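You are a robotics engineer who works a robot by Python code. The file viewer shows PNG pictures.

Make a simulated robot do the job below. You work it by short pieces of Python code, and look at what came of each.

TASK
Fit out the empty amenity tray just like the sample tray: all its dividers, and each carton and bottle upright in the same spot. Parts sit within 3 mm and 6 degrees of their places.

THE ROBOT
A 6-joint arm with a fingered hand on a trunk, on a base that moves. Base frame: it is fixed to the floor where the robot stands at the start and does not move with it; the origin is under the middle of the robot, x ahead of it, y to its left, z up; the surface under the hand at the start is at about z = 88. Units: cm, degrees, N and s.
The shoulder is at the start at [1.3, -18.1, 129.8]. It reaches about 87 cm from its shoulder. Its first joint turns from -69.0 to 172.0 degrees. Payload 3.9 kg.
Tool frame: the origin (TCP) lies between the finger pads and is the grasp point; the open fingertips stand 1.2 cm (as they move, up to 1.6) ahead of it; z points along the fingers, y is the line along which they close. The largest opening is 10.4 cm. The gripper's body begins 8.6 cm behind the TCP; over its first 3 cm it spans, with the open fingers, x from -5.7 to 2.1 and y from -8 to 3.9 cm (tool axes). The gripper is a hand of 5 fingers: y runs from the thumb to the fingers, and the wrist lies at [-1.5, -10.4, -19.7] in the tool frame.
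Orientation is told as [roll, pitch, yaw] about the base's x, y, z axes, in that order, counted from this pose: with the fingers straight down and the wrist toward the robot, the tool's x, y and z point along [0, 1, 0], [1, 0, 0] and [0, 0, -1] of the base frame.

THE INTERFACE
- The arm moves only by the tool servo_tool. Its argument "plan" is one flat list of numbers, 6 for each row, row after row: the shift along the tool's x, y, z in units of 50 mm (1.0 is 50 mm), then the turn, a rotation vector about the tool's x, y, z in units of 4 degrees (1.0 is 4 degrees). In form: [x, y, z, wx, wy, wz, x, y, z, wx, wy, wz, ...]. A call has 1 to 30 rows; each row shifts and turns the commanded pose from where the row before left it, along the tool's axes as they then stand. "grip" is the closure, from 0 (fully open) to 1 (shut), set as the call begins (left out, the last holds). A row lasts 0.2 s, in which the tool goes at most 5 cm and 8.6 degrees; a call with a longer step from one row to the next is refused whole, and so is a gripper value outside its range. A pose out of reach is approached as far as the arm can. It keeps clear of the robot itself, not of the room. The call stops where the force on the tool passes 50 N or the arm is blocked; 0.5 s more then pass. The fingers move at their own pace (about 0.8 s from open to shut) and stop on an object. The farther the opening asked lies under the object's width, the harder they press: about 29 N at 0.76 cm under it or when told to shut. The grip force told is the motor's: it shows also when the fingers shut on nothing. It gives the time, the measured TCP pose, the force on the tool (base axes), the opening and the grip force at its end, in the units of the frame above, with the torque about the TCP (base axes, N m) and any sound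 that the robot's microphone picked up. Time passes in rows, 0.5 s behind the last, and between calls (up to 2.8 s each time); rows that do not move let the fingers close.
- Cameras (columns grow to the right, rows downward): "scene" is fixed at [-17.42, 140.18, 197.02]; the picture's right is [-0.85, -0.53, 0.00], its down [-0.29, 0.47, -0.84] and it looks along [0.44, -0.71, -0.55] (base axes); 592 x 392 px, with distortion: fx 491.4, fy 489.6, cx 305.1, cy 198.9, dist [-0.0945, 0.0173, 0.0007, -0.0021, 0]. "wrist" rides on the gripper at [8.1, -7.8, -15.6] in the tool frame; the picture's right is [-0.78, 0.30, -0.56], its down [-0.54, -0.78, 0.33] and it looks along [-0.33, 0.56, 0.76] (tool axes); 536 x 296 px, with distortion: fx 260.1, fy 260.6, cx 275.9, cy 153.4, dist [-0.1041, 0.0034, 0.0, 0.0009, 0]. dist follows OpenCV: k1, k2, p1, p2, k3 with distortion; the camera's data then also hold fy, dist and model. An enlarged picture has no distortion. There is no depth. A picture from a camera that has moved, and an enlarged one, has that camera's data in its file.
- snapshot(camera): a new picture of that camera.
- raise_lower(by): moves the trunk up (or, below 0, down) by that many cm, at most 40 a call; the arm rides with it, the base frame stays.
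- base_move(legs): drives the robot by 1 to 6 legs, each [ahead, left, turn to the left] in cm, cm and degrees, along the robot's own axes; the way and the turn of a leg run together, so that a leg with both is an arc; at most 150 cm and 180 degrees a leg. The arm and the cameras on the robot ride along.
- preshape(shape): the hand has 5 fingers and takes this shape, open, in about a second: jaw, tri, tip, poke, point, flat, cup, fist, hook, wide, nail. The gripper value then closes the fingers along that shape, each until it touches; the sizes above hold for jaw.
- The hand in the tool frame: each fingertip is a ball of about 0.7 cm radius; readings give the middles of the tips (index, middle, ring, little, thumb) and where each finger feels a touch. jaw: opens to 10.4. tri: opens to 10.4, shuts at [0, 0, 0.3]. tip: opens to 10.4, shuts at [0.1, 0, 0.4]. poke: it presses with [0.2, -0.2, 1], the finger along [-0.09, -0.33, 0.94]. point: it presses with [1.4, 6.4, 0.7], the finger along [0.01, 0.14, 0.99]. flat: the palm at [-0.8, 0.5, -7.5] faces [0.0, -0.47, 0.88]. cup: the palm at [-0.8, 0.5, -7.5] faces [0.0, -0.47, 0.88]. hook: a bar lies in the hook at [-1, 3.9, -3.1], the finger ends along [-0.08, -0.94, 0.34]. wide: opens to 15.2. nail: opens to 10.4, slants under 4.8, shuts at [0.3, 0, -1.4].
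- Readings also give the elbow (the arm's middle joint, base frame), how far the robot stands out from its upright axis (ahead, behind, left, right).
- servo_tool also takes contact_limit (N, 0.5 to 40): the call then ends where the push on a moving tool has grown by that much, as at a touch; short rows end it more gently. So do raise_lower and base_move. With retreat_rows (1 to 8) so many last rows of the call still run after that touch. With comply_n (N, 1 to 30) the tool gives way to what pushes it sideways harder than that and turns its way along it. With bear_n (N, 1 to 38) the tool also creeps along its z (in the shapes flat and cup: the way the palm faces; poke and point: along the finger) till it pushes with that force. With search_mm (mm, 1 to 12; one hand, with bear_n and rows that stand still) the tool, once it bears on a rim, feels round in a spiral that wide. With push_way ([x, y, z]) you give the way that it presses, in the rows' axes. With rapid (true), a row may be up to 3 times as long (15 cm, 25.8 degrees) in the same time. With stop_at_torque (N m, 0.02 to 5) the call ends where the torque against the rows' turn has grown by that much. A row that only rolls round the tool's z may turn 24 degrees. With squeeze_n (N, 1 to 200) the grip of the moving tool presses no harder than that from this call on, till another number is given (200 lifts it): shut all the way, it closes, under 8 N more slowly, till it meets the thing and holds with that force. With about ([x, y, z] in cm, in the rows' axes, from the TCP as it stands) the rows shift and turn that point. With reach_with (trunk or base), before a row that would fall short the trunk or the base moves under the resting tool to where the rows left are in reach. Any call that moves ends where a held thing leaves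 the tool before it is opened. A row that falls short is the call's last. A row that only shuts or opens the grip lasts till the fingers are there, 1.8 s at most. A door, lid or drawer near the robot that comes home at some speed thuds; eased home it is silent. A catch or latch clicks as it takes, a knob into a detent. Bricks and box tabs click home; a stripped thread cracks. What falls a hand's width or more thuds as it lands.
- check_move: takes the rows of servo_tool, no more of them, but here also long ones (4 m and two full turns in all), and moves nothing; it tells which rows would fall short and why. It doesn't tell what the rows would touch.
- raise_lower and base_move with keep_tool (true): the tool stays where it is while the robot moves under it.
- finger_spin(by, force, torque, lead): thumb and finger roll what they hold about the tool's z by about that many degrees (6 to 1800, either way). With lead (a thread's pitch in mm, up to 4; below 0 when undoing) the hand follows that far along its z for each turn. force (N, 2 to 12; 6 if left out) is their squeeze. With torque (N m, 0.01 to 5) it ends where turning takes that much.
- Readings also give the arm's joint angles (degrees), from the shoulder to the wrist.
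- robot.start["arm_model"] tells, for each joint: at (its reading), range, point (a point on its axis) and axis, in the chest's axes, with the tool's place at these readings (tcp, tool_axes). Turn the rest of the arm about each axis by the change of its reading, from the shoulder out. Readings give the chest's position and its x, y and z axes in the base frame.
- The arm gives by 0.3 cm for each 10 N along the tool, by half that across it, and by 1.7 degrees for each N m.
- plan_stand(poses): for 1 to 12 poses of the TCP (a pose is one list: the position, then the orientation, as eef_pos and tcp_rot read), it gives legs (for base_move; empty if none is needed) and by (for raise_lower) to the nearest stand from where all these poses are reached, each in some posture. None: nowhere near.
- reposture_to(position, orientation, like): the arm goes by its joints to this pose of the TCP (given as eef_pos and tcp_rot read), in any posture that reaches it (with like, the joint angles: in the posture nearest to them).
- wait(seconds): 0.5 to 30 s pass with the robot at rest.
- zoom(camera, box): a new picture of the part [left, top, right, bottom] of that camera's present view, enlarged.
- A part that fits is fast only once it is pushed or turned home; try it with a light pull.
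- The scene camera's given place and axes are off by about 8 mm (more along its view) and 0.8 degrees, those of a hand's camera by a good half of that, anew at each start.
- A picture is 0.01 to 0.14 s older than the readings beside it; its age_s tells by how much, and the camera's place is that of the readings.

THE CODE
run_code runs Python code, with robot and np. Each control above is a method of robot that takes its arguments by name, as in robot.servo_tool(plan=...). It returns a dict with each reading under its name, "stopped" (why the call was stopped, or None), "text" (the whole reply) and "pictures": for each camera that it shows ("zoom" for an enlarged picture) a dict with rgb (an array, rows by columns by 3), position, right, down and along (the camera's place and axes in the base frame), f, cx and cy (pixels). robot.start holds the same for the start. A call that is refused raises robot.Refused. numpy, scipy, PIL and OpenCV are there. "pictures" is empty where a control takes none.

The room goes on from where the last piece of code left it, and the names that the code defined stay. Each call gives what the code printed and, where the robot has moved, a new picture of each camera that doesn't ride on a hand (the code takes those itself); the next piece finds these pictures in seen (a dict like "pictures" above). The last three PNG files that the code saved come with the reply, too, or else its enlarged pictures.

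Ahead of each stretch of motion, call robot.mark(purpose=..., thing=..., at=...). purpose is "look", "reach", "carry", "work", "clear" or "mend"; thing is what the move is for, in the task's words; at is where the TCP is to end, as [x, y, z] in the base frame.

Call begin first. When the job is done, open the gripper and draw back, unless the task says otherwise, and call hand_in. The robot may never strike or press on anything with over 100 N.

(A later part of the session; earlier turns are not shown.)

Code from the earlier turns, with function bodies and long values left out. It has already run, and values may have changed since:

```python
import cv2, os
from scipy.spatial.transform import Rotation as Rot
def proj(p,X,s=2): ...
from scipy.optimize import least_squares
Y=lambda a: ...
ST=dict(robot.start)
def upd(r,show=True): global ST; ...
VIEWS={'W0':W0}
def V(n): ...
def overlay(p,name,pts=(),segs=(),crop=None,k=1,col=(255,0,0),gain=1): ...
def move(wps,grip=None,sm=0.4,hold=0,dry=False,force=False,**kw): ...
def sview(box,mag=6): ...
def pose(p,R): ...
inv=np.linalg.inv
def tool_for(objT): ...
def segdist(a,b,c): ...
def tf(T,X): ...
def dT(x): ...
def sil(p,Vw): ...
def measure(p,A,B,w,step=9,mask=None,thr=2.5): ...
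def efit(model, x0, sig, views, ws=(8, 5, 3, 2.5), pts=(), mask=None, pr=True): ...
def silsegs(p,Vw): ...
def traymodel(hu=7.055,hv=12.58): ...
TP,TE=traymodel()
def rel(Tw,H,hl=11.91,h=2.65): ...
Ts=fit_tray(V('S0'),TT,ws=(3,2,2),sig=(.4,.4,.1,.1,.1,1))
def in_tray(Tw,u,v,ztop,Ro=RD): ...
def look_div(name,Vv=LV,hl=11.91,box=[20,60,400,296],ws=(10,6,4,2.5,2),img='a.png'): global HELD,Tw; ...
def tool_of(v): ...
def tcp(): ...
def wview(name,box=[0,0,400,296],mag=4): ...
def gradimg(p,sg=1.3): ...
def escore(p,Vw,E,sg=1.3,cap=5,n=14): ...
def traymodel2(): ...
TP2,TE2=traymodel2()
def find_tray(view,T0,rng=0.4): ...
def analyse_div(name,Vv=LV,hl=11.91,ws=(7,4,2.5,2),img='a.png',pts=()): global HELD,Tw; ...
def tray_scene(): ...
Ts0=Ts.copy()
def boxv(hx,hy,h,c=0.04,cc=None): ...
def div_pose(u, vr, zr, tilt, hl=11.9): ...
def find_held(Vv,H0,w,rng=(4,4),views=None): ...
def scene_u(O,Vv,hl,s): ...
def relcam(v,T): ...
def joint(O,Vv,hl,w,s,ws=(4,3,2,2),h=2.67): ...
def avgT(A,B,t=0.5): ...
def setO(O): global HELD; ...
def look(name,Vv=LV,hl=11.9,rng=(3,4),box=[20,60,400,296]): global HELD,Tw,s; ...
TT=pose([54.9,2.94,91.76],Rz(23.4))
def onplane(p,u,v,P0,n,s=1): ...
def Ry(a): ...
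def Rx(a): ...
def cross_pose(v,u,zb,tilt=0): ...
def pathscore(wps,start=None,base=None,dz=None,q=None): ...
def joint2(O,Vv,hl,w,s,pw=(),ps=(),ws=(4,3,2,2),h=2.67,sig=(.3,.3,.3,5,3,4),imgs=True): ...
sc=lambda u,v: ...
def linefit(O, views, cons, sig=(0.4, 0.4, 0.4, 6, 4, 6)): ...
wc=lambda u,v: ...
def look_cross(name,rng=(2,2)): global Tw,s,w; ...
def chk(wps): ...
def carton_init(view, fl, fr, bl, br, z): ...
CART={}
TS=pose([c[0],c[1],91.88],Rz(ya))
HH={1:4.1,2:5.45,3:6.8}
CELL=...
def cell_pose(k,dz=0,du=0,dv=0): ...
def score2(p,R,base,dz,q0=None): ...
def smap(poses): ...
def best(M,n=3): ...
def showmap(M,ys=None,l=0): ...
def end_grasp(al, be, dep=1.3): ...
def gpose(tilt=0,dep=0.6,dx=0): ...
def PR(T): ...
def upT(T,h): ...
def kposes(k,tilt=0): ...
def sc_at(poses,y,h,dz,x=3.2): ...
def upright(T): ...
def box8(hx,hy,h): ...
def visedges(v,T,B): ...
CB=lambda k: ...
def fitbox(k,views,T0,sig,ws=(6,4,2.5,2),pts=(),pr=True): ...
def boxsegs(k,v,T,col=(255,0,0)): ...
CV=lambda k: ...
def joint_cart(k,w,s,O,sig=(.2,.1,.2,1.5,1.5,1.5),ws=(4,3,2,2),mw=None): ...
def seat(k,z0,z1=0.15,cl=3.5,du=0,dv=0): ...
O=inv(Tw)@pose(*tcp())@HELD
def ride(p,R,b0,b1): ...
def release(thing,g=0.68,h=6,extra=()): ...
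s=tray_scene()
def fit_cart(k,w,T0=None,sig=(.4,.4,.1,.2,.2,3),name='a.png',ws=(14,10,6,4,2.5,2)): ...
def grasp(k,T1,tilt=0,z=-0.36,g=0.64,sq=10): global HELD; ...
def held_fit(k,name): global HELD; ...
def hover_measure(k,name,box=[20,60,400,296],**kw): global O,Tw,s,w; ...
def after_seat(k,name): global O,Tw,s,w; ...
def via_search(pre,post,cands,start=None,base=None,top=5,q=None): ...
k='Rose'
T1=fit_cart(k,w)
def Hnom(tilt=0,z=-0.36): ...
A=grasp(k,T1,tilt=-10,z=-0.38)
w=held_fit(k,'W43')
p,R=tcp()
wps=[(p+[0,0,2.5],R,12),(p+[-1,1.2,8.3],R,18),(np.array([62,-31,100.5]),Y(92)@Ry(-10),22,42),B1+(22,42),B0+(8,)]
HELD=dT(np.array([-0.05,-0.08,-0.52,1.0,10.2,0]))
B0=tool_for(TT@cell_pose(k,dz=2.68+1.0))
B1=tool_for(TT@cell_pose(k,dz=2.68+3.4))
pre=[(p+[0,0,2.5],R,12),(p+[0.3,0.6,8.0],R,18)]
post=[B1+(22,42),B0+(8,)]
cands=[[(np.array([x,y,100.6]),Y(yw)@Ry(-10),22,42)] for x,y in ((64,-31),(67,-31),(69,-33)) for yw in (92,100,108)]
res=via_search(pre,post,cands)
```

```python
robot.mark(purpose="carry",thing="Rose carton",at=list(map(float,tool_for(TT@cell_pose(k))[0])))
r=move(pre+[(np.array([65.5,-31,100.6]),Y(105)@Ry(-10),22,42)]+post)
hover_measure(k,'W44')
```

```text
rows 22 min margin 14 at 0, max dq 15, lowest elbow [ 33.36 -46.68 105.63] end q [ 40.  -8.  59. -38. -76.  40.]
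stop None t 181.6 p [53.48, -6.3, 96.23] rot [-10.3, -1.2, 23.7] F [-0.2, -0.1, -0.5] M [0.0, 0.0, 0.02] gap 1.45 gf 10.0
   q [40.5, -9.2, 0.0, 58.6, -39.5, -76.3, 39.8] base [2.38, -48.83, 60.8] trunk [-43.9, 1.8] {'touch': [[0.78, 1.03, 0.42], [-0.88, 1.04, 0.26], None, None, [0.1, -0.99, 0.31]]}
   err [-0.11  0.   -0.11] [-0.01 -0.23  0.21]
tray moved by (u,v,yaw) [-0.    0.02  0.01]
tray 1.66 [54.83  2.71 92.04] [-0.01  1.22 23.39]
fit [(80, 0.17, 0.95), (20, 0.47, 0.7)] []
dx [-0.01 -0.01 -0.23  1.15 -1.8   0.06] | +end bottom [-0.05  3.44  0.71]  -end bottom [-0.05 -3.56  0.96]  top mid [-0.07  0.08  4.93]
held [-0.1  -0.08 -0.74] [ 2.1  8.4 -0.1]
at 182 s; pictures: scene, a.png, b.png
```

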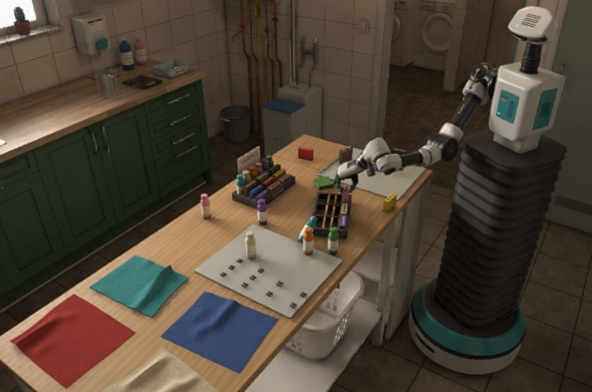

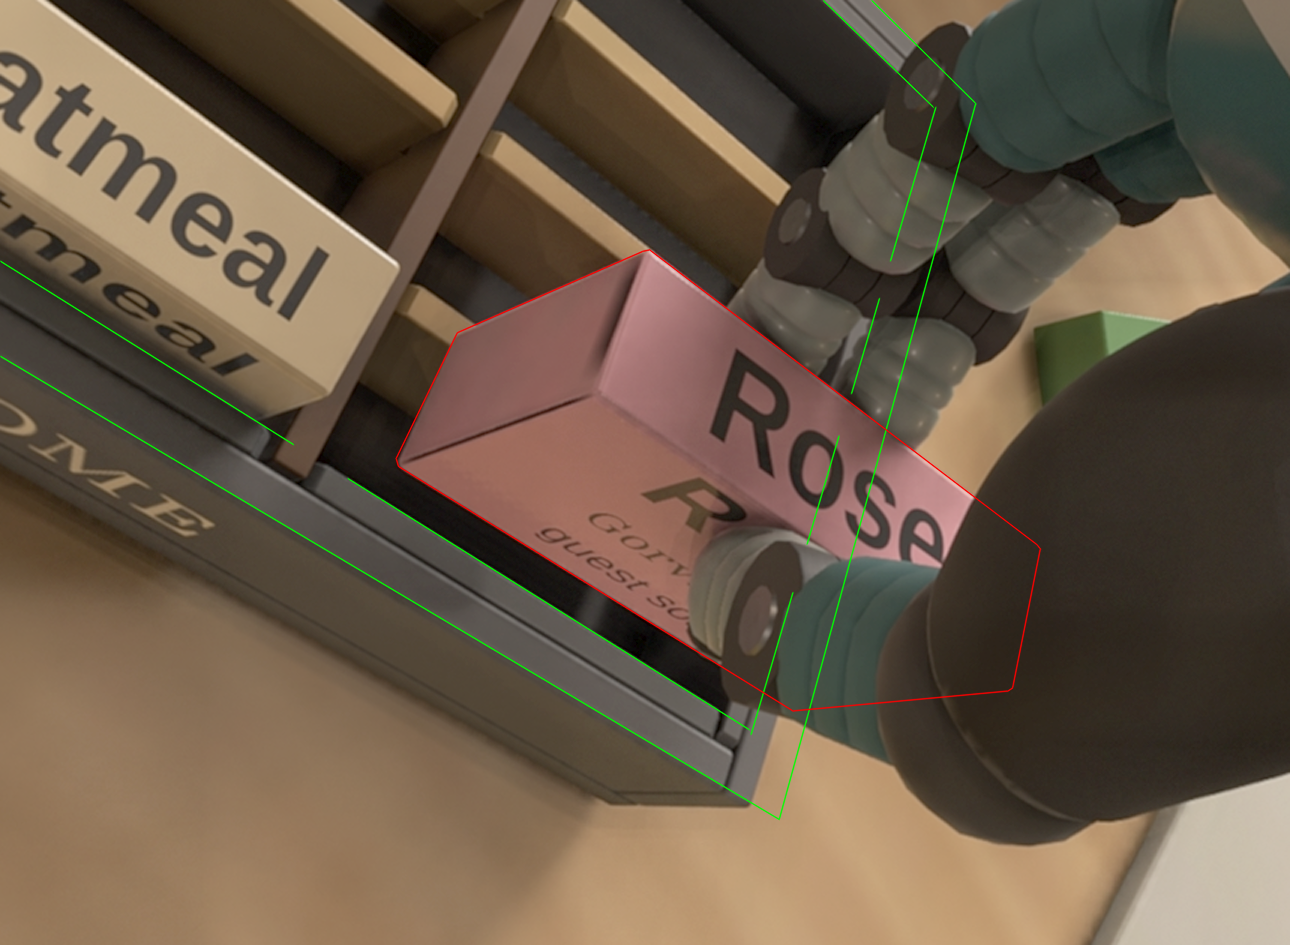

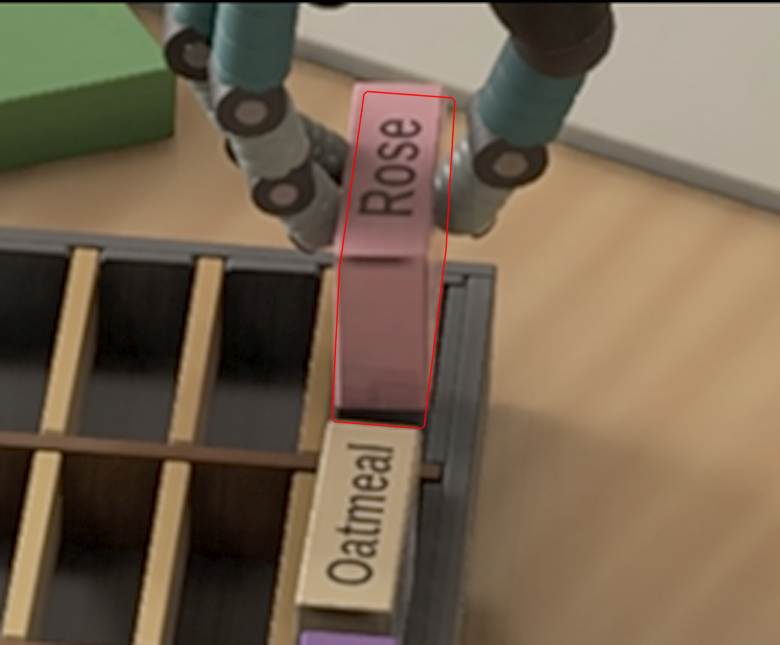

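```python
print(TP.round(2).tolist()); print(TE); print(len(TP2),len(TE2))
w40=V('W40'); Tw40=find_tray(w40,TT); v=relcam(w40,Tw40)
segs=[]
for u in (-3.54,-0.74,2.06):
    for sg in (-1,1): segs.append(([u+sg*.24,-11.9,-0.0],[u+sg*.24,11.9,-0.0],(255,0,0)))
for vv in (-3.96,3.96):
    for sg in (-1,1): segs.append(([-6.4,vv+sg*.24,0],[6.4,vv+sg*.24,0],(0,255,255)))
overlay(v,'a.png',segs=segs,gain=1.5,crop=(300,100,1500,950),k=1.4); print(w['rgb'].shape,w['cx'],w['cy'],w['f'])
```

```text
[[-7.06, -12.58, 0.0], [-7.06, 12.58, 0.0], [-7.06, -12.58, 0.0], [7.06, -12.58, 0.0], [-6.2, -11.66, -0.03], [-3.95, -11.66, -0.03], [-3.13, -11.66, -0.03], [-1.15, -11.66, -0.03], [-0.33, -11.66, -0.03], [1.65, -11.66, -0.03], [2.47, -11.66, -0.03], [6.2, -11.66, -0.03], [-6.15, -11.6, -0.03], [-6.15, -4.37, -0.03], [-6.15, -3.55, -0.03], [-6.15, 3.55, -0.03], [-6.15, 4.37, -0.03], [-6.15, 11.6, -0.03], [7.06, -12.58, 0.0], [7.06, 12.58, 0.0], [-7.06, 12.58, 0.0], [7.06, 12.58, 0.0], [-6.2, 11.66, -0.03], [-3.95, 11.66, -0.03], [-3.13, 11.66, -0.03], [-1.15, 11.66, -0.03], [-0.33, 11.66, -0.03], [1.65, 11.66, -0.03], [2.47, 11.66, -0.03], [6.2, 11.66, -0.03], [6.15, -11.6, -0.03], [6.15, -4.37, -0.03], [6.15, -3.55, -0.03], [6.15, 3.55, -0.03], [6.15, 4.37, -0.03], [6.15, 11.6, -0.03]]
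[(0, 1), (2, 3), (4, 5), (6, 7), (8, 9), (10, 11), (12, 13), (14, 15), (16, 17), (18, 19), (20, 21), (22, 23), (24, 25), (26, 27), (28, 29), (30, 31), (32, 33), (34, 35)]
44 22
tray 2.85 [54.93  2.97 91.68] [ 0.02 -0.06 23.44]
(1159, 1815, 3) 1271.3127950310559 454.61965583174003 1040.4
at 182 s; pictures: a.png
```

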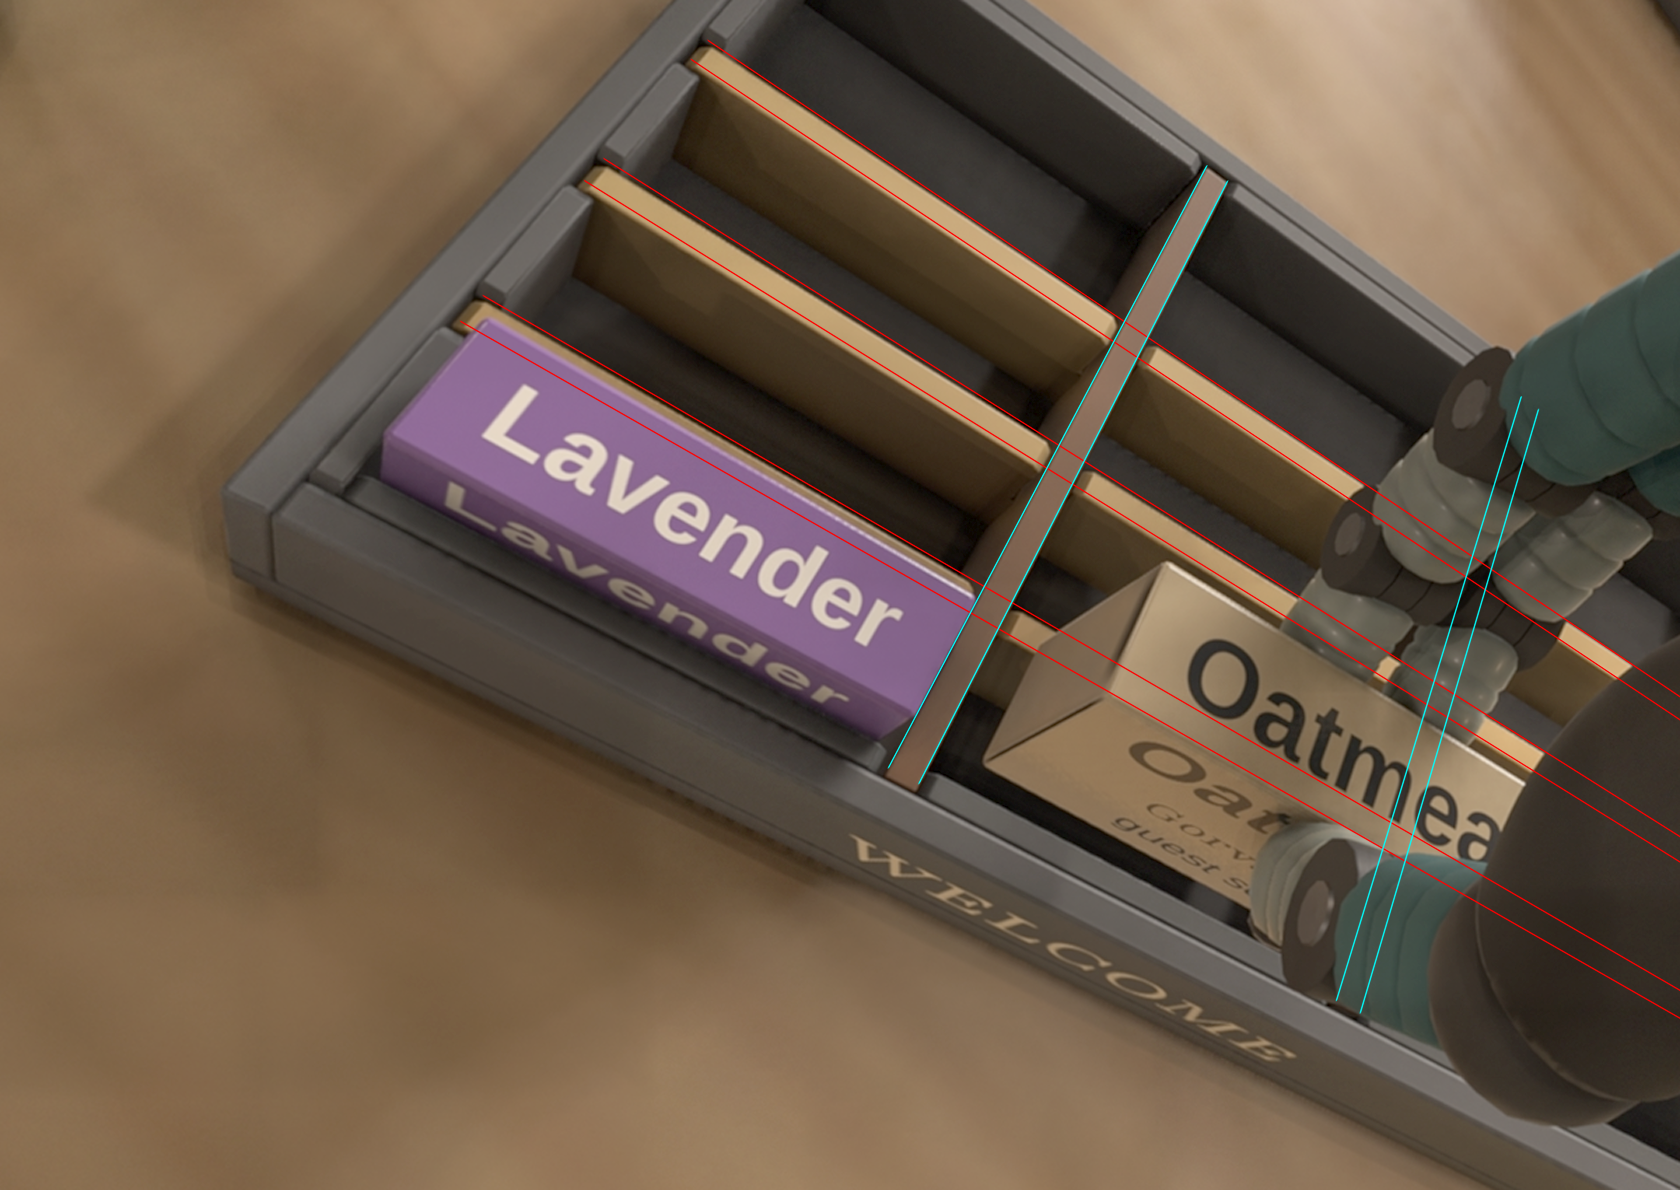

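```python
HP=np.array([(1265,610),(1305,520),(1345,470),(1415,395),(1465,335),(1680,220),(1900,30),(2600,30),(2600,700),(1680,1090),(1540,1145),(1425,1070),(1325,1040),(1262,965),(1235,880),(1255,815)],float)
HP=(HP/1.4+[300,100]-[w40['cx'],w40['cy']])/w40['f']
DIV={('u',i):np.array([u,0,-0.06]) for i,u in enumerate((-3.54,-0.74,2.06))}; DIV.update({('v',i):np.array([u,0,0.0]) for i,u in enumerate((-3.96,3.96))})
PLACED={kk:cell_pose(kk) for kk in ('Lavender','Oatmeal')}
def divsegs(key,d=None):
    c,sl,z=DIV[key] if d is None else d; out=[]
    for sg in(-1,1):
        if key[0]=='u':
            for a,b in((-11.5,-4.5),(-3.4,3.4),(4.5,11.5)): out.append(([c+sg*.24+sl*a/12,a,z],[c+sg*.24+sl*b/12,b,z]))
        else: out.append(([-6.1,c+sg*.24-sl,z],[6.1,c+sg*.24+sl,z]))
    return np.array(out,float)
def visible(v,X,occ,hand=True):
    uv=proj(v,X,1); H_,W_=v['rgb'].shape[:2]; ok=(uv[:,0]>12)&(uv[:,0]<W_-12)&(uv[:,1]>12)&(uv[:,1]<H_-12)
    polys=[(HP*v['f']+[v['cx'],v['cy']]).astype(np.float32)] if hand else []
    for Vw in occ: polys.append(cv2.convexHull(proj(v,Vw,1).astype(np.float32)))
    for i in np.where(ok)[0]:
        if any(cv2.pointPolygonTest(P_,tuple(map(float,uv[i])),True)>-5*v['f']/1040 for P_ in polys) or v['rgb'][int(uv[i,1]),int(uv[i,0])].sum()==0: ok[i]=False
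    return ok
def vis_segs(v,S,occ,hand=True,L=0.6):
    out=[]
    for a,b in S:
        n=max(1,int(np.linalg.norm(b-a)/L)); X=a+(b-a)*np.linspace(0,1,n+1)[:,None]; ok=visible(v,X,occ,hand); i=0
        while i<=n:
            if ok[i]:
                j=i
                while j<n and ok[j+1] and j-i<8: j+=1
                if j>i: out.append((X[i],X[j])); i=j; continue
            i+=1
    return np.array(out)
def above(kk,T,zc=0.0):
    h=T[2,3]-zc; return tf(T,boxv(3.5,1.0,h,0.05))
def tray_model(v,heldV=None,hand=True):
    S=[(TP[i],TP[j]) for i,j in TE]+[tuple(x) for key in DIV for x in divsegs(key)]
    occ=[above(kk,T) for kk,T in PLACED.items()]+([heldV] if heldV is not None else [])
    return vis_segs(v,np.array(S),occ,hand)
def find_tray2(view,heldW=None,T0=None,hand=True,rng=0.4):
    T0=TT if T0 is None else T0
    S=tray_model(relcam(view,T0),None if heldW is None else tf(inv(T0),heldW),hand); P_=S.reshape(-1,3); E=[(2*i,2*i+1) for i in range(len(S))]
    g=np.arange(-rng,rng+.01,0.08)
    c=sorted([(escore(view,tf(T0@dT(np.array([a,b,z,0,0,0])),P_),E,1.6,4),a,b,z) for a in g for b in g for z in(-.2,-.1,0,.1,.2)],reverse=True)[:5]; best=None
    for _,a,b,z in c:
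        T1=T0@dT(np.array([a,b,z,0,0,0])); x=efit(lambda x:(tf(T1@dT(x),P_),E),np.zeros(6),(.12,.12,.1,.1,.1,.2),[view],ws=(4,2.5,2),pr=False); T=T1@dT(x)
        sc=escore(view,tf(T,P_),E,1.3,4)
        if best is None or sc>best[0]: best=(sc,T)
    T=best[1]; print('tray',round(best[0],2),T[:3,3].round(2),Rot.from_matrix(T[:3,:3]).as_euler('xyz',degrees=True).round(2),len(S)); return T,S
# dividers' own offsets from W40
heldV=tf(inv(Tw40)@pose(*VIEWS['W40']['tcp'])@dT(np.array([0.16,-0.08,-0.37,-0.6,-0.3,-0.1])),CV('Oatmeal'))
for key in [('u',1),('u',2),('v',1)]:
    S=vis_segs(v,divsegs(key),[above('Lavender',cell_pose('Lavender')),heldV]); P_=S.reshape(-1,3); E=[(2*i,2*i+1) for i in range(len(S))]
    ax=0 if key[0]=='u' else 1
    def mdl(x):
        Q=P_.copy(); Q[:,ax]+=x[0]+x[1]*Q[:,1-ax]/(12 if ax==0 else 6.1); Q[:,2]+=x[2]; return Q,E
    print(key,efit(mdl,np.zeros(3),(.1,.05,.03),[v],ws=(5,3,2)).round(2))
Tt=pose(*tcp()); Tw,S=find_tray2(w,tf(Tt@HELD,CV(k)))
overlay(relcam(w,Tw),'a.png',segs=[(a,b,(0,255,0)) for a,b in S],gain=1.5,crop=(200,0,1600,1100),k=1.1)
```

```text
fit [(98, 0.1, 1.0)] []
('u', 1) [-0.35 -0.03  0.54]
fit [(96, 0.28, 1.0)] []
('u', 2) [-0.03 -0.02  0.03]
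fit [(80, 0.12, 1.0)] []
('v', 1) [-0.02 -0.   -0.  ]
tray 3.74 [54.86  2.94 91.79] [-0.2   0.19 23.36] 41
at 182 s; pictures: a.png
```

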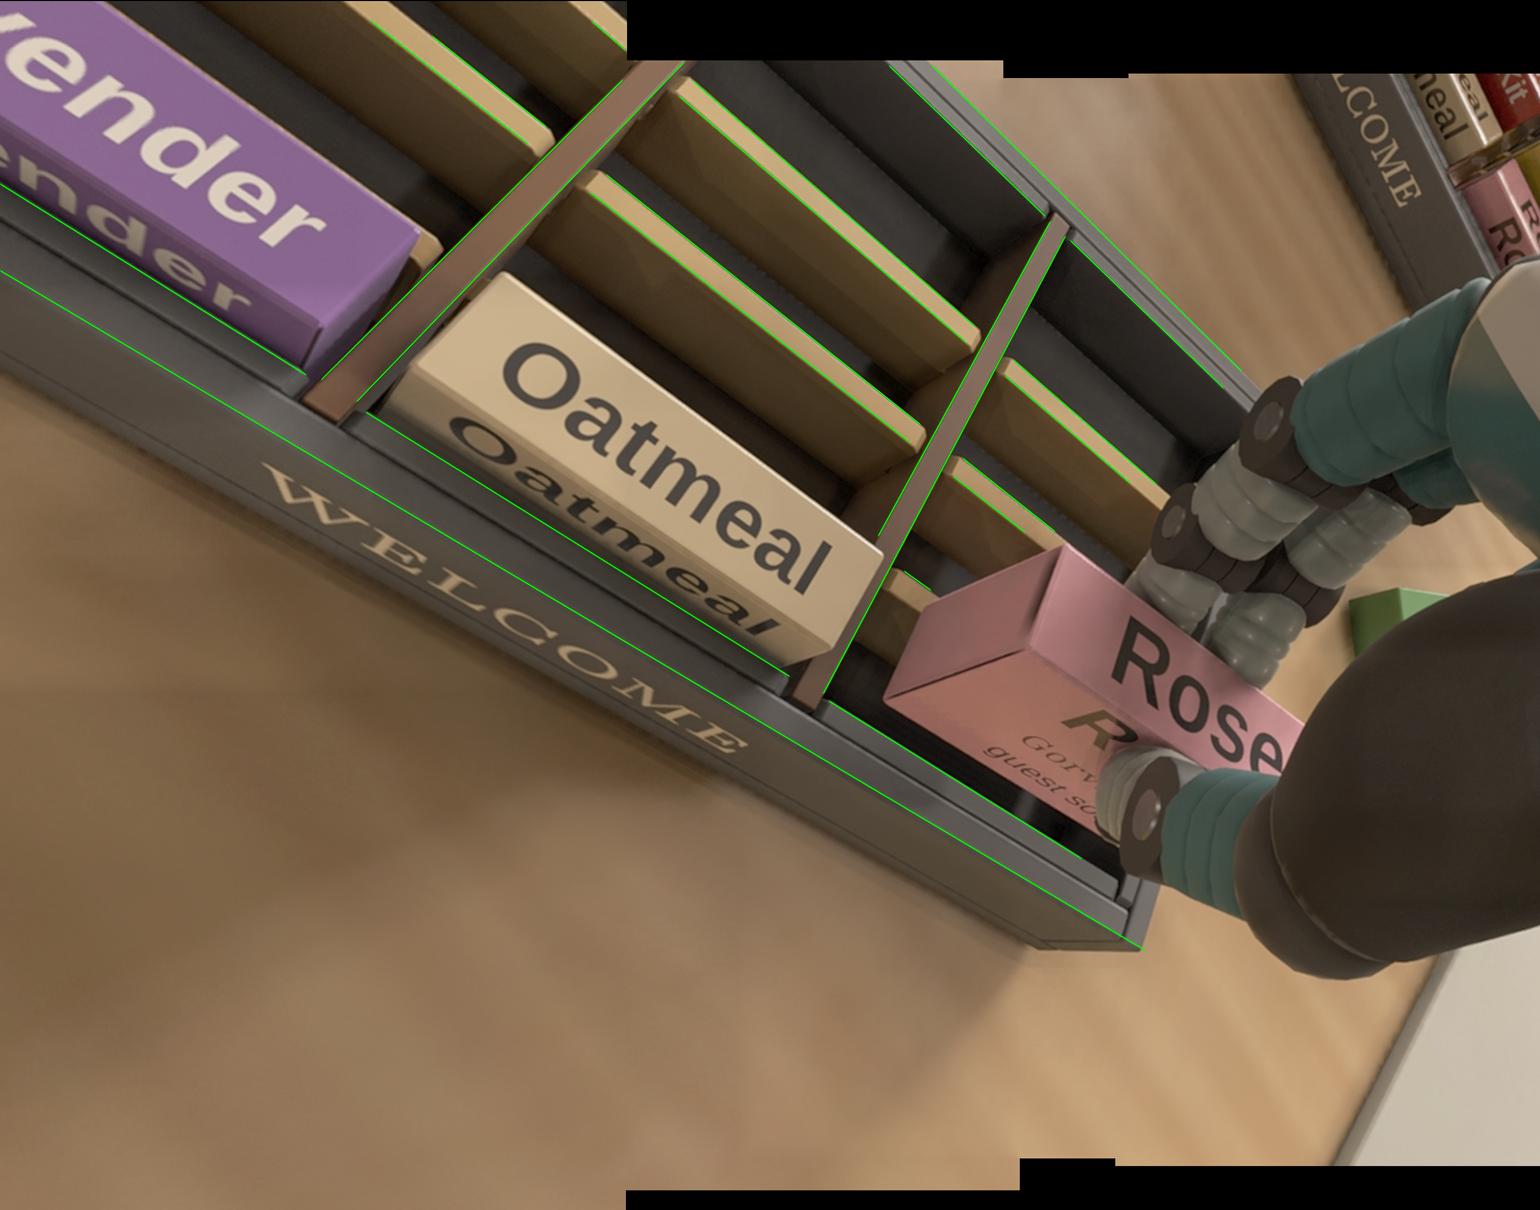

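```python
def efit(model,x0,sig,views,ws=(8,5,3,2.5),pts=(),mask=None,pr=True):
    x=np.array(x0,float); x0=x.copy(); sig=np.array(sig,float)
    rp=lambda x,s:[ (proj(v,f(x),1)[0]-uv)/s for v,f,uv in pts]
    if pts: x=least_squares(lambda x:np.concatenate(rp(x,1.5)+[(x-x0)/sig]),x,loss='soft_l1').x
    M=[]; rob=lambda r:np.sign(r)*np.sqrt(np.log1p(r*r))
    for w in ws:
        Vw,E=model(x); M=[]
        for v in views:
            ms=[(i,j)+m for i,j in (sil(v,Vw) if E is None else E(v) if callable(E) else E) for m in measure(v,Vw[i],Vw[j],w*v.get('wsc',1),mask=mask,step=v.get('step',9))]
            if ms: M.append((v,)+tuple(np.array(a) for a in zip(*ms)))
        def re(x):
            Vw,_=model(x); return [((proj(v,Vw[i]+(Vw[j]-Vw[i])*s_[:,None],1)-q)*n).sum(1) for v,i,j,s_,q,n in M]
        s=least_squares(lambda x:np.concatenate([rob(r/max(0.7,w/4))*m_[0].get('wt',0.7) for r,m_ in zip(re(x),M)]+rp(x,1.5)+[(x-x0)/sig]),x); x=s.x
    if pr and M: print('fit',[(len(r),round(float(np.median(np.abs(r))),2),round(float((np.abs(r)<1.2).mean()),2)) for r in re(x)],[round(float(np.linalg.norm(r)),1) for r in rp(x,1)])
    return x
def joint_cart(k,w,s,O,sig=(.2,.1,.2,1.5,1.5,1.5),ws=(4,3,2,2)):
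    vs=[relcam(w,Tw),relcam(s,Ts)]; vs[1]['step']=5; vs[1]['wsc']=0.7; vs[1]['wt']=1.0; Vv=CV(k); h=HH[CELL[k][0]]
    hp=(HP*w['f']+[w['cx'],w['cy']]).astype(np.float32)
    # wrist alone, then slide along its line of sight to suit the scene view
    x=efit(lambda x:(tf(O@dT(x),Vv),None),np.zeros(6),sig,vs[:1],ws=(8,5,3,2),pr=False); O1=O@dT(x)
    d=O1[:3,3]-vs[0]['position']; d/=np.linalg.norm(d); E1=sil(vs[1],tf(O1,Vv))
    c=sorted([(escore(vs[1],tf(O1,Vv)+t*d,E1,1.2,6,n=24),t) for t in np.arange(-.6,.61,.04)],reverse=True); O1[:3,3]+=c[0][1]*d
    x=efit(lambda x:(tf(O1@dT(x),Vv),None),np.zeros(6),(.1,.1,.1,1,1,1),vs,ws=(3,2,2)); O2=O1@dT(x); C=cell_pose(k); D=inv(O)@O2; O=O2
    c0=np.array([C[0,3],C[1,3],0])
    print('slide',round(c[0][1],2),'d',D[:3,3].round(2),'| +end bottom',(tf(O,[3.5,0,h])-c0).round(2),' -end bottom',(tf(O,[-3.5,0,h])-c0).round(2),' top mid',(O[:3,3]-c0).round(2))
    uv=proj(vs[0],tf(O,Vv),1); cx,cy=uv.mean(0).astype(int); H_,W_=w['rgb'].shape[:2]
    overlay(vs[0],'a.png',segs=[(a,b,(0,255,0)) for a,b in TS]+silsegs(vs[0],tf(O,Vv)),gain=1.5,crop=(max(0,cx-580),max(0,cy-400),min(W_,cx+380),min(H_,cy+300)),k=1.3)
    uv=proj(vs[1],tf(O,Vv),1); cx,cy=uv.mean(0).astype(int); H_,W_=s['rgb'].shape[:2]
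    overlay(vs[1],'b.png',segs=silsegs(vs[1],tf(O,Vv)),gain=1.5,k=3,crop=(max(0,cx-130),max(0,cy-130),min(W_,cx+130),min(H_,cy+130)))
    return O
def hover_measure(k,name,box=[20,60,400,296],new=True,**kw):
    global w,s,Tw,O,TS
    if new: wview(name,box); w=V(name); s=tray_scene()
    Tw,TS=find_tray2(w,tf(pose(*tcp())@HELD,CV(k)))
    O=inv(Tw)@pose(*tcp())@HELD; O=joint_cart(k,w,s,O,**kw); setO(O); print('held',HELD[:3,3].round(2),Rot.from_matrix(HELD[:3,:3]).as_rotvec(degrees=True).round(1))
def tray_scene():
    s=sview([290,164,389,246]); x=efit(lambda x:(tf(Ts0@dT(x),TP),TE),np.zeros(6),(.3,.3,.001,.001,.001,1),[s],ws=(4,2.5,2),pr=False); print('tray moved by (u,v,yaw)',x[[0,1,5]].round(3)); return s
HELD=dT(np.array([-0.05,-0.08,-0.52,1.0,10.2,0])); s=tray_scene()
hover_measure(k,'W44',new=False)
```

```text
tray moved by (u,v,yaw) [-0.    0.03  0.01]
tray 3.74 [54.86  2.94 91.79] [-0.15  0.15 23.38] 40
fit [(80, 0.14, 0.94), (41, 0.49, 0.73)] []
slide 0.28 d [-0.13  0.18  0.02] | +end bottom [-0.08  3.13  0.82]  -end bottom [-0.06 -3.87  1.01]  top mid [ 0.09 -0.26  5.01]
held [-0.18  0.1  -0.47] [ 3.6  8.7 -0.3]
at 182 s; pictures: a.png, b.png
```

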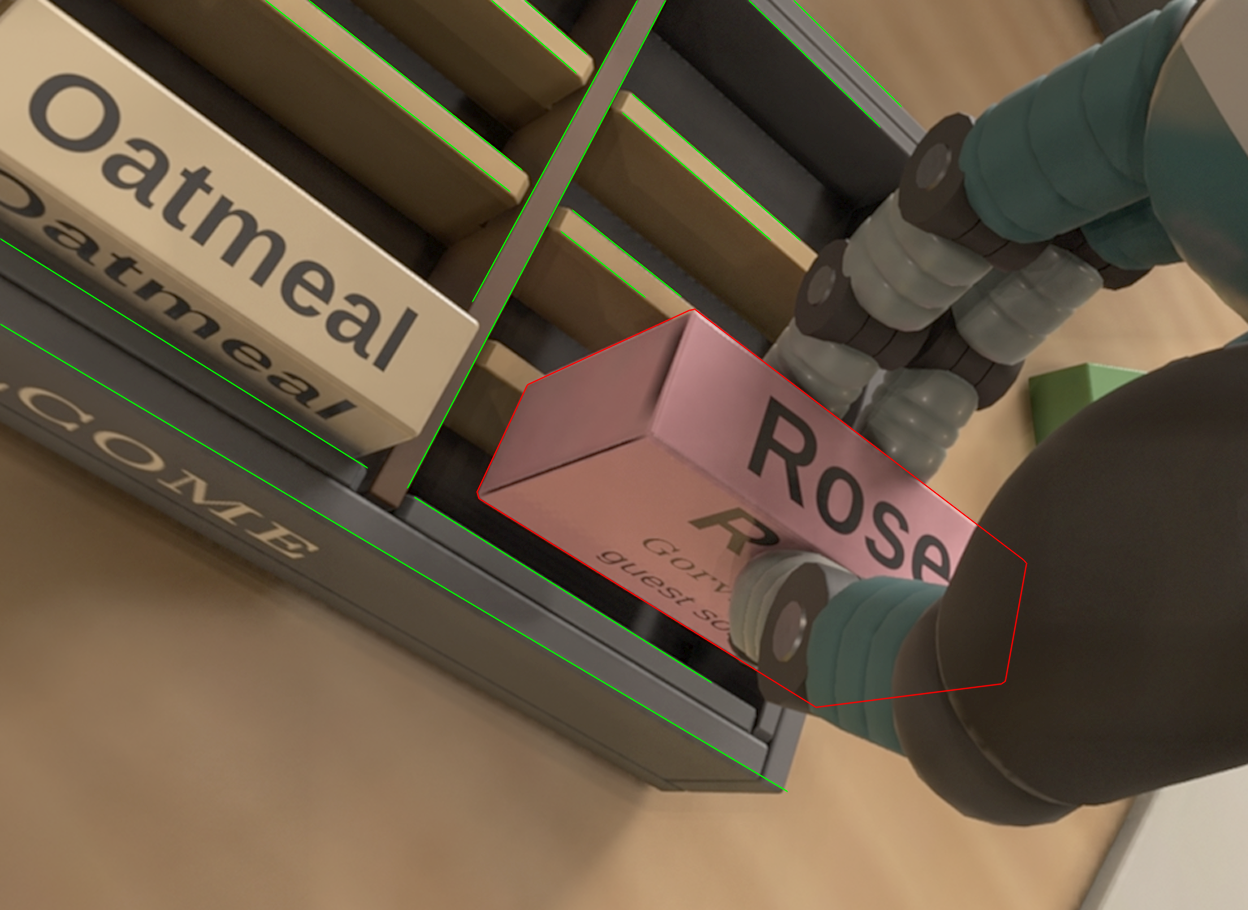

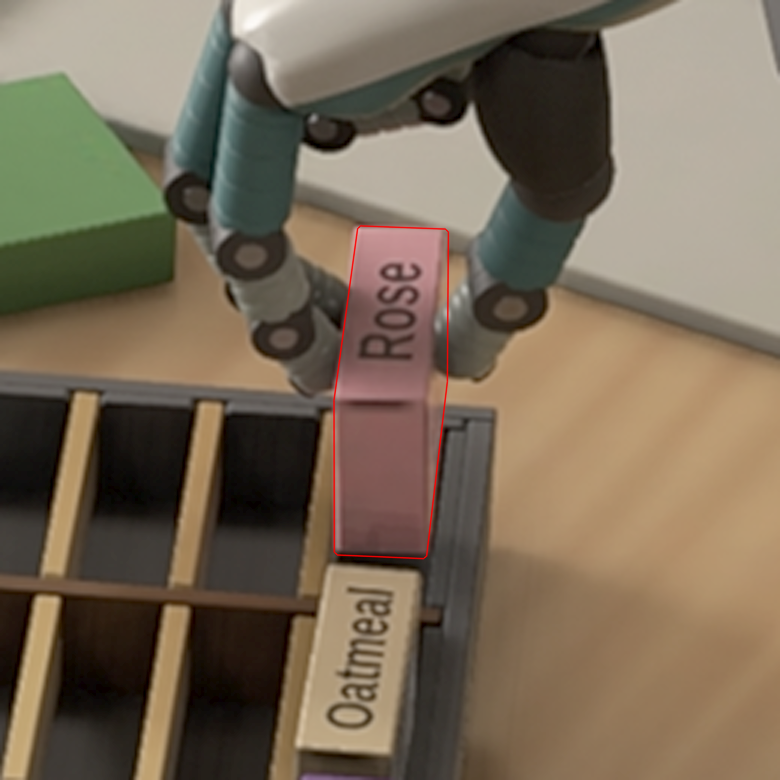

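```python
def soften(k,rx=0,ry=0,rz=0):
    global HELD
    h=HH[CELL[k][0]]; HELD=HELD@pose([0,0,h],np.eye(3))@dT(np.array([0,0,0,rx,ry,rz]))@pose([0,0,-h],np.eye(3))
soften(k,rx=-1.2,ry=0.6)
def after_seat(k,name):
    global w,s,Tw,O,TS
    wview(name,[20,60,400,296]); w=V(name); s=tray_scene(); Tw,TS=find_tray2(w,tf(pose(*tcp())@HELD,CV(k)))
    O=inv(Tw)@pose(*tcp())@HELD; d=O[:3,3]-cell_pose(k)[:3,3]; print('offset from seat',d.round(2))
    overlay(relcam(w,Tw),'a.png',segs=boxsegs(k,relcam(w,Tw),O),gain=1.5,crop=(600,300,1600,1000),k=0.9)
    overlay(relcam(s,Ts),'b.png',gain=1.5,k=1.5); return d
r=seat(k,0.65,0.15)
d=after_seat(k,'W45')
```

```text
rows 8 min margin 14 at 1, max dq 1, lowest elbow [ 25.53 -34.53 109.81] end q [ 38.  -8.  55. -40. -71.  44.]
stop None t 183.9 p [53.57, -5.98, 93.02] rot [-9.2, -2.3, 23.6] F [-0.2, -0.2, 0.9] M [-0.02, 0.04, -0.01] gap 1.3 gf 10.0
   q [39.0, -9.0, 0.0, 54.2, -40.7, -70.3, 44.4] base [2.38, -48.83, 60.8] trunk [-43.9, 1.8] {'touch': [[0.82, 0.92, 0.38], [-0.85, 1.04, 0.39], None, None, [0.1, -1.14, 0.5]]}
   err [0.17 0.18 0.13] [0.23 0.04 0.22]
[[0.82, 0.92, 0.38], [-0.85, 1.04, 0.39], None, None, [0.1, -1.14, 0.5]]
tray moved by (u,v,yaw) [-0.    0.04  0.  ]
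tray 3.61 [54.82  2.95 91.75] [-0.1   0.03 23.37] 32
offset from seat [0.11 0.07 0.24]
at 184 s; pictures: scene, a.png, b.png
```

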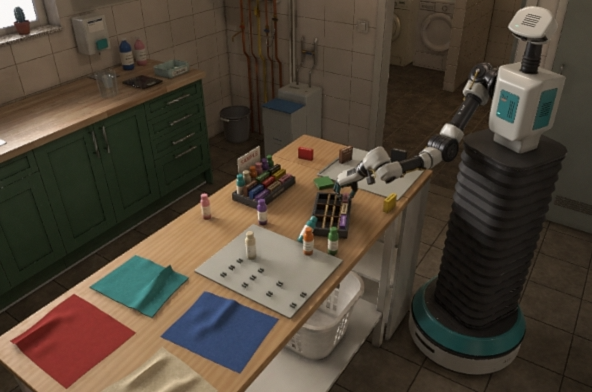

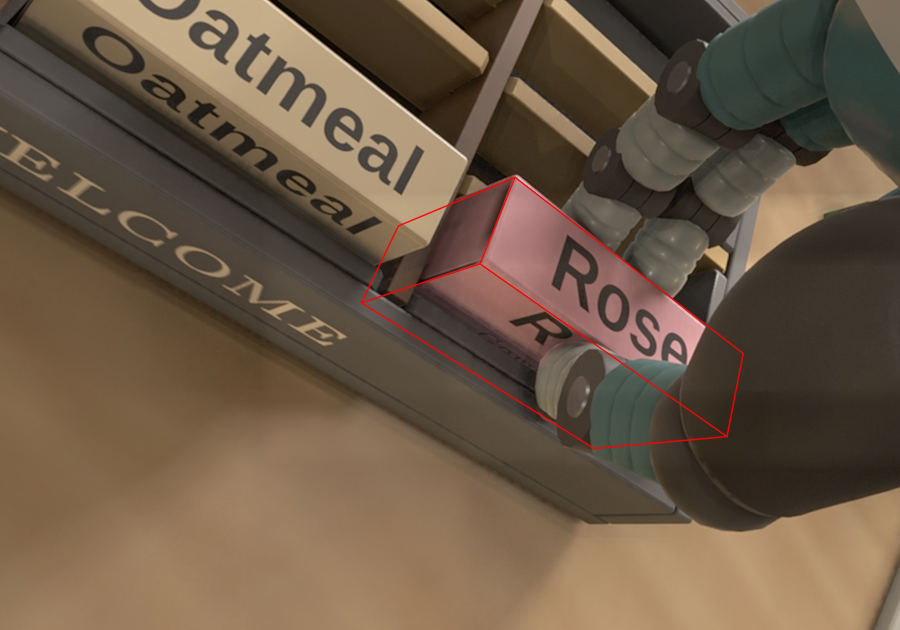

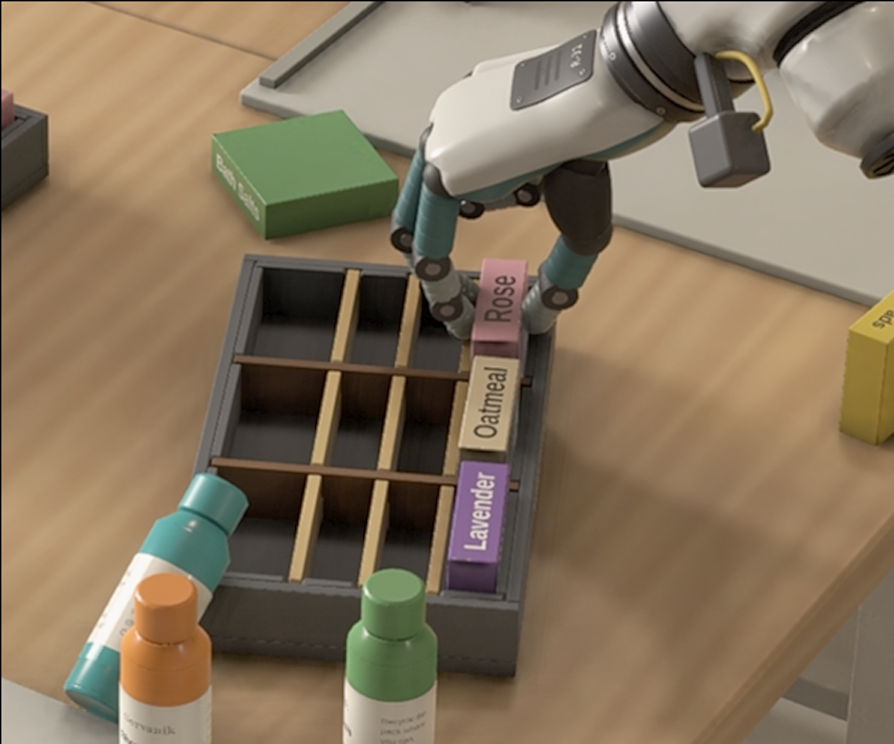

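```python
r=release('Rose carton',g=0.62,h=6); PLACED['Rose']=cell_pose('Rose')
b0=ST['robot x, y, heading']
for y in (b0[1],-46):
  print(y,'SC pick',[(h,round(sc_at(kposes('Shower Cap',0)[0],y,h,3.9,2.6),2)) for h in (36,40,44,48,52)])
  print('  SC place',[(h,round(sc_at(kposes('Shower Cap',0)[1],y,h,3.9,2.6),2)) for h in (72,76,80,84)])
  for t in (0,-6): print('  CP',t,[(h,round(sc_at(kposes('Cotton Pads',t)[0],y,h,3.9,2.6),2),round(sc_at(kposes('Cotton Pads',t)[1],y,h,3.9,2.6),2)) for h in (76,80,84,88)])
s=tray_scene(); overlay(s,'b.png',gain=1.5,k=1.5)
```

```text
rows 6 min margin 14 at 5, max dq 3, lowest elbow [ 25.68 -34.44 109.94] end q [ 41.  -9.  63. -38. -79.  38.]
stop None t 186.4 p [53.4, -6.05, 99.01] rot [-9.1, -2.3, 23.6] F [-0.6, 0.3, 0.7] M [-0.03, 0.0, -0.02] gap 4.05 gf 0.0
   q [40.9, -9.7, 0.0, 62.4, -39.4, -78.4, 38.2] base [2.38, -48.83, 60.8] trunk [-43.9, 1.8] {}
   err [-0.17 -0.07 -0.01] [0.09 0.04 0.  ]
-48.83 SC pick [(36, np.float64(1.6)), (40, np.float64(1.52)), (44, np.float64(1.77)), (48, np.float64(1.31)), (52, np.float64(0.0))]
  SC place [(72, -9), (76, np.float64(0.97)), (80, np.float64(1.4)), (84, np.float64(1.72))]
  CP 0 [(76, np.float64(-0.14), np.float64(2.07)), (80, np.float64(0.65), np.float64(1.78)), (84, np.float64(1.68), np.float64(1.59)), (88, np.float64(1.2), np.float64(1.72))]
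  CP -6 [(76, np.float64(0.58), np.float64(2.19)), (80, np.float64(1.52), np.float64(2.08)), (84, np.float64(1.43), np.float64(1.77)), (88, np.float64(0.79), np.float64(1.7))]
-46 SC pick [(36, np.float64(1.64)), (40, np.float64(1.78)), (44, np.float64(1.45)), (48, np.float64(0.69)), (52, -9)]
  SC place [(72, np.float64(1.46)), (76, np.float64(1.79)), (80, np.float64(2.05)), (84, np.float64(2.25))]
  CP 0 [(76, np.float64(0.3), np.float64(1.68)), (80, np.float64(1.31), np.float64(1.4)), (84, np.float64(1.31), np.float64(1.43)), (88, np.float64(0.6), np.float64(1.72))]
  CP -6 [(76, np.float64(1.14), np.float64(1.9)), (80, np.float64(1.51), np.float64(1.62)), (84, np.float64(0.95), np.float64(1.45)), (88, -9, np.float64(1.63))]
tray moved by (u,v,yaw) [-0.01  0.03 -0.  ]
at 186 s; pictures: scene, b.png
```

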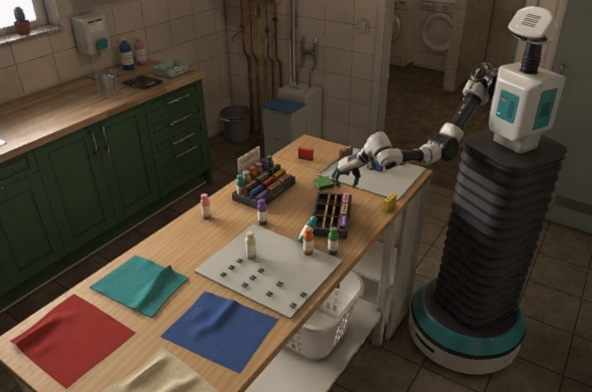

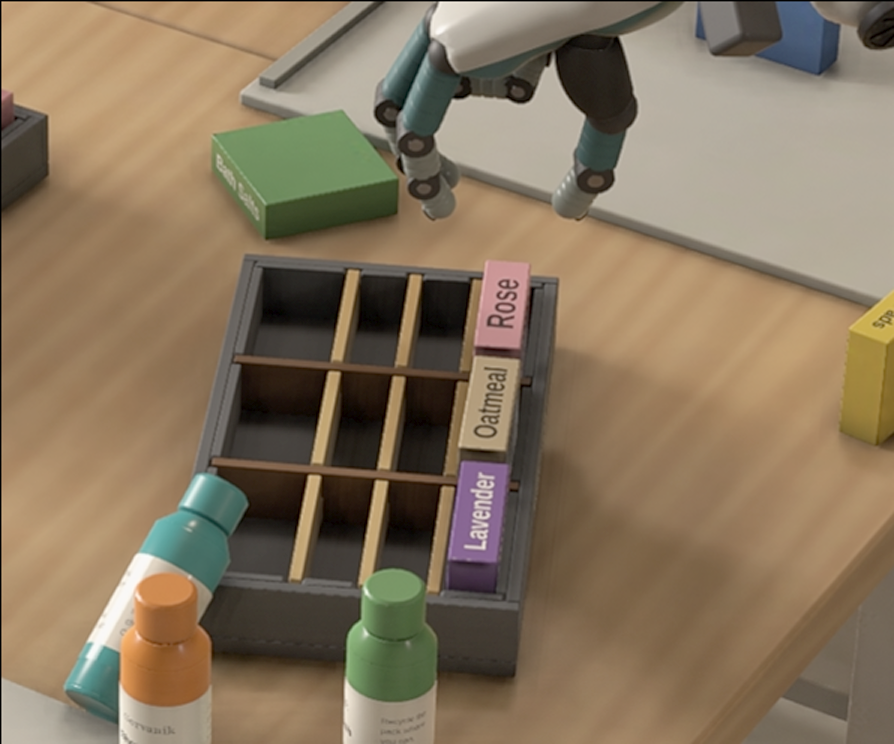

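```python
k='Shower Cap'; CART[k]['T'][:2,3]+=[-0.15,0.05]; A=CART[k]['T']@inv(Hnom(0))
ST.pop('_T',None); p,R=tcp(); b1=[b0[0],b0[1],45]
post=[PR(upT(A,5.5))+(22,42),PR(upT(A,3))+(10,)]
print(pathscore(post,ride(p,R,b0,b1),b1))
robot.mark(purpose="reach",thing="Shower Cap carton",at=list(map(float,A[:3,3])))
r=upd(robot.base_move(legs=[[0,0,45-b0[2]]]))
c=chk(post); print(c,pathscore(post)); assert c.startswith('every') and pathscore(post)[0][2]>2
r=move(post,grip=0.58)
wview('W46',[60,60,400,296]); w=V('W46'); T1=fit_cart(k,w)
```

```text
(array([14.4,  7.4,  4. ]), 13)
stop None t 187.6 p [63.35, -21.65, 98.87] rot [-9.1, -2.3, 7.7] F [0.8, -0.2, 0.4] M [0.01, 0.01, -0.01] gap 4.05 gf 0.0
   q [41.0, -9.7, 0.0, 62.2, -39.4, -78.3, 38.3] base [2.49, -49.18, 44.7] trunk [-43.9, 1.8] {}
every row is in reach (array([14. ,  7.6,  4. ]), 13)
rows 13 min margin 14 at 0, max dq 12, lowest elbow [ 30.79 -57.46 104.22] end q [  7.  39. 111.  60. -78. -27.]
stop None t 191.2 p [56.17, -39.91, 97.01] rot [0.0, -1.1, 87.5] F [-0.5, -0.3, -0.2] M [0.0, -0.01, 0.01] gap 4.34 gf 0.1
   q [7.0, 38.9, 0.0, 111.5, 59.7, -79.1, -26.3] base [2.49, -49.18, 44.8] trunk [-43.9, 1.8] {}
   err [ 0.03 -0.04  0.07] [ 0.1  -0.    0.34]
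fit [(91, 0.09, 0.96)] []
coarse [0.12 0.36 0.  ] dx [-0.05 -0.08  0.03 -0.17  0.03  0.05] T [ 56.08 -39.68  94.27] [ 0.  -0.2 87.1] pic-eef [ 0.1  -0.07  0.02]
at 191 s; pictures: scene, a.png
```

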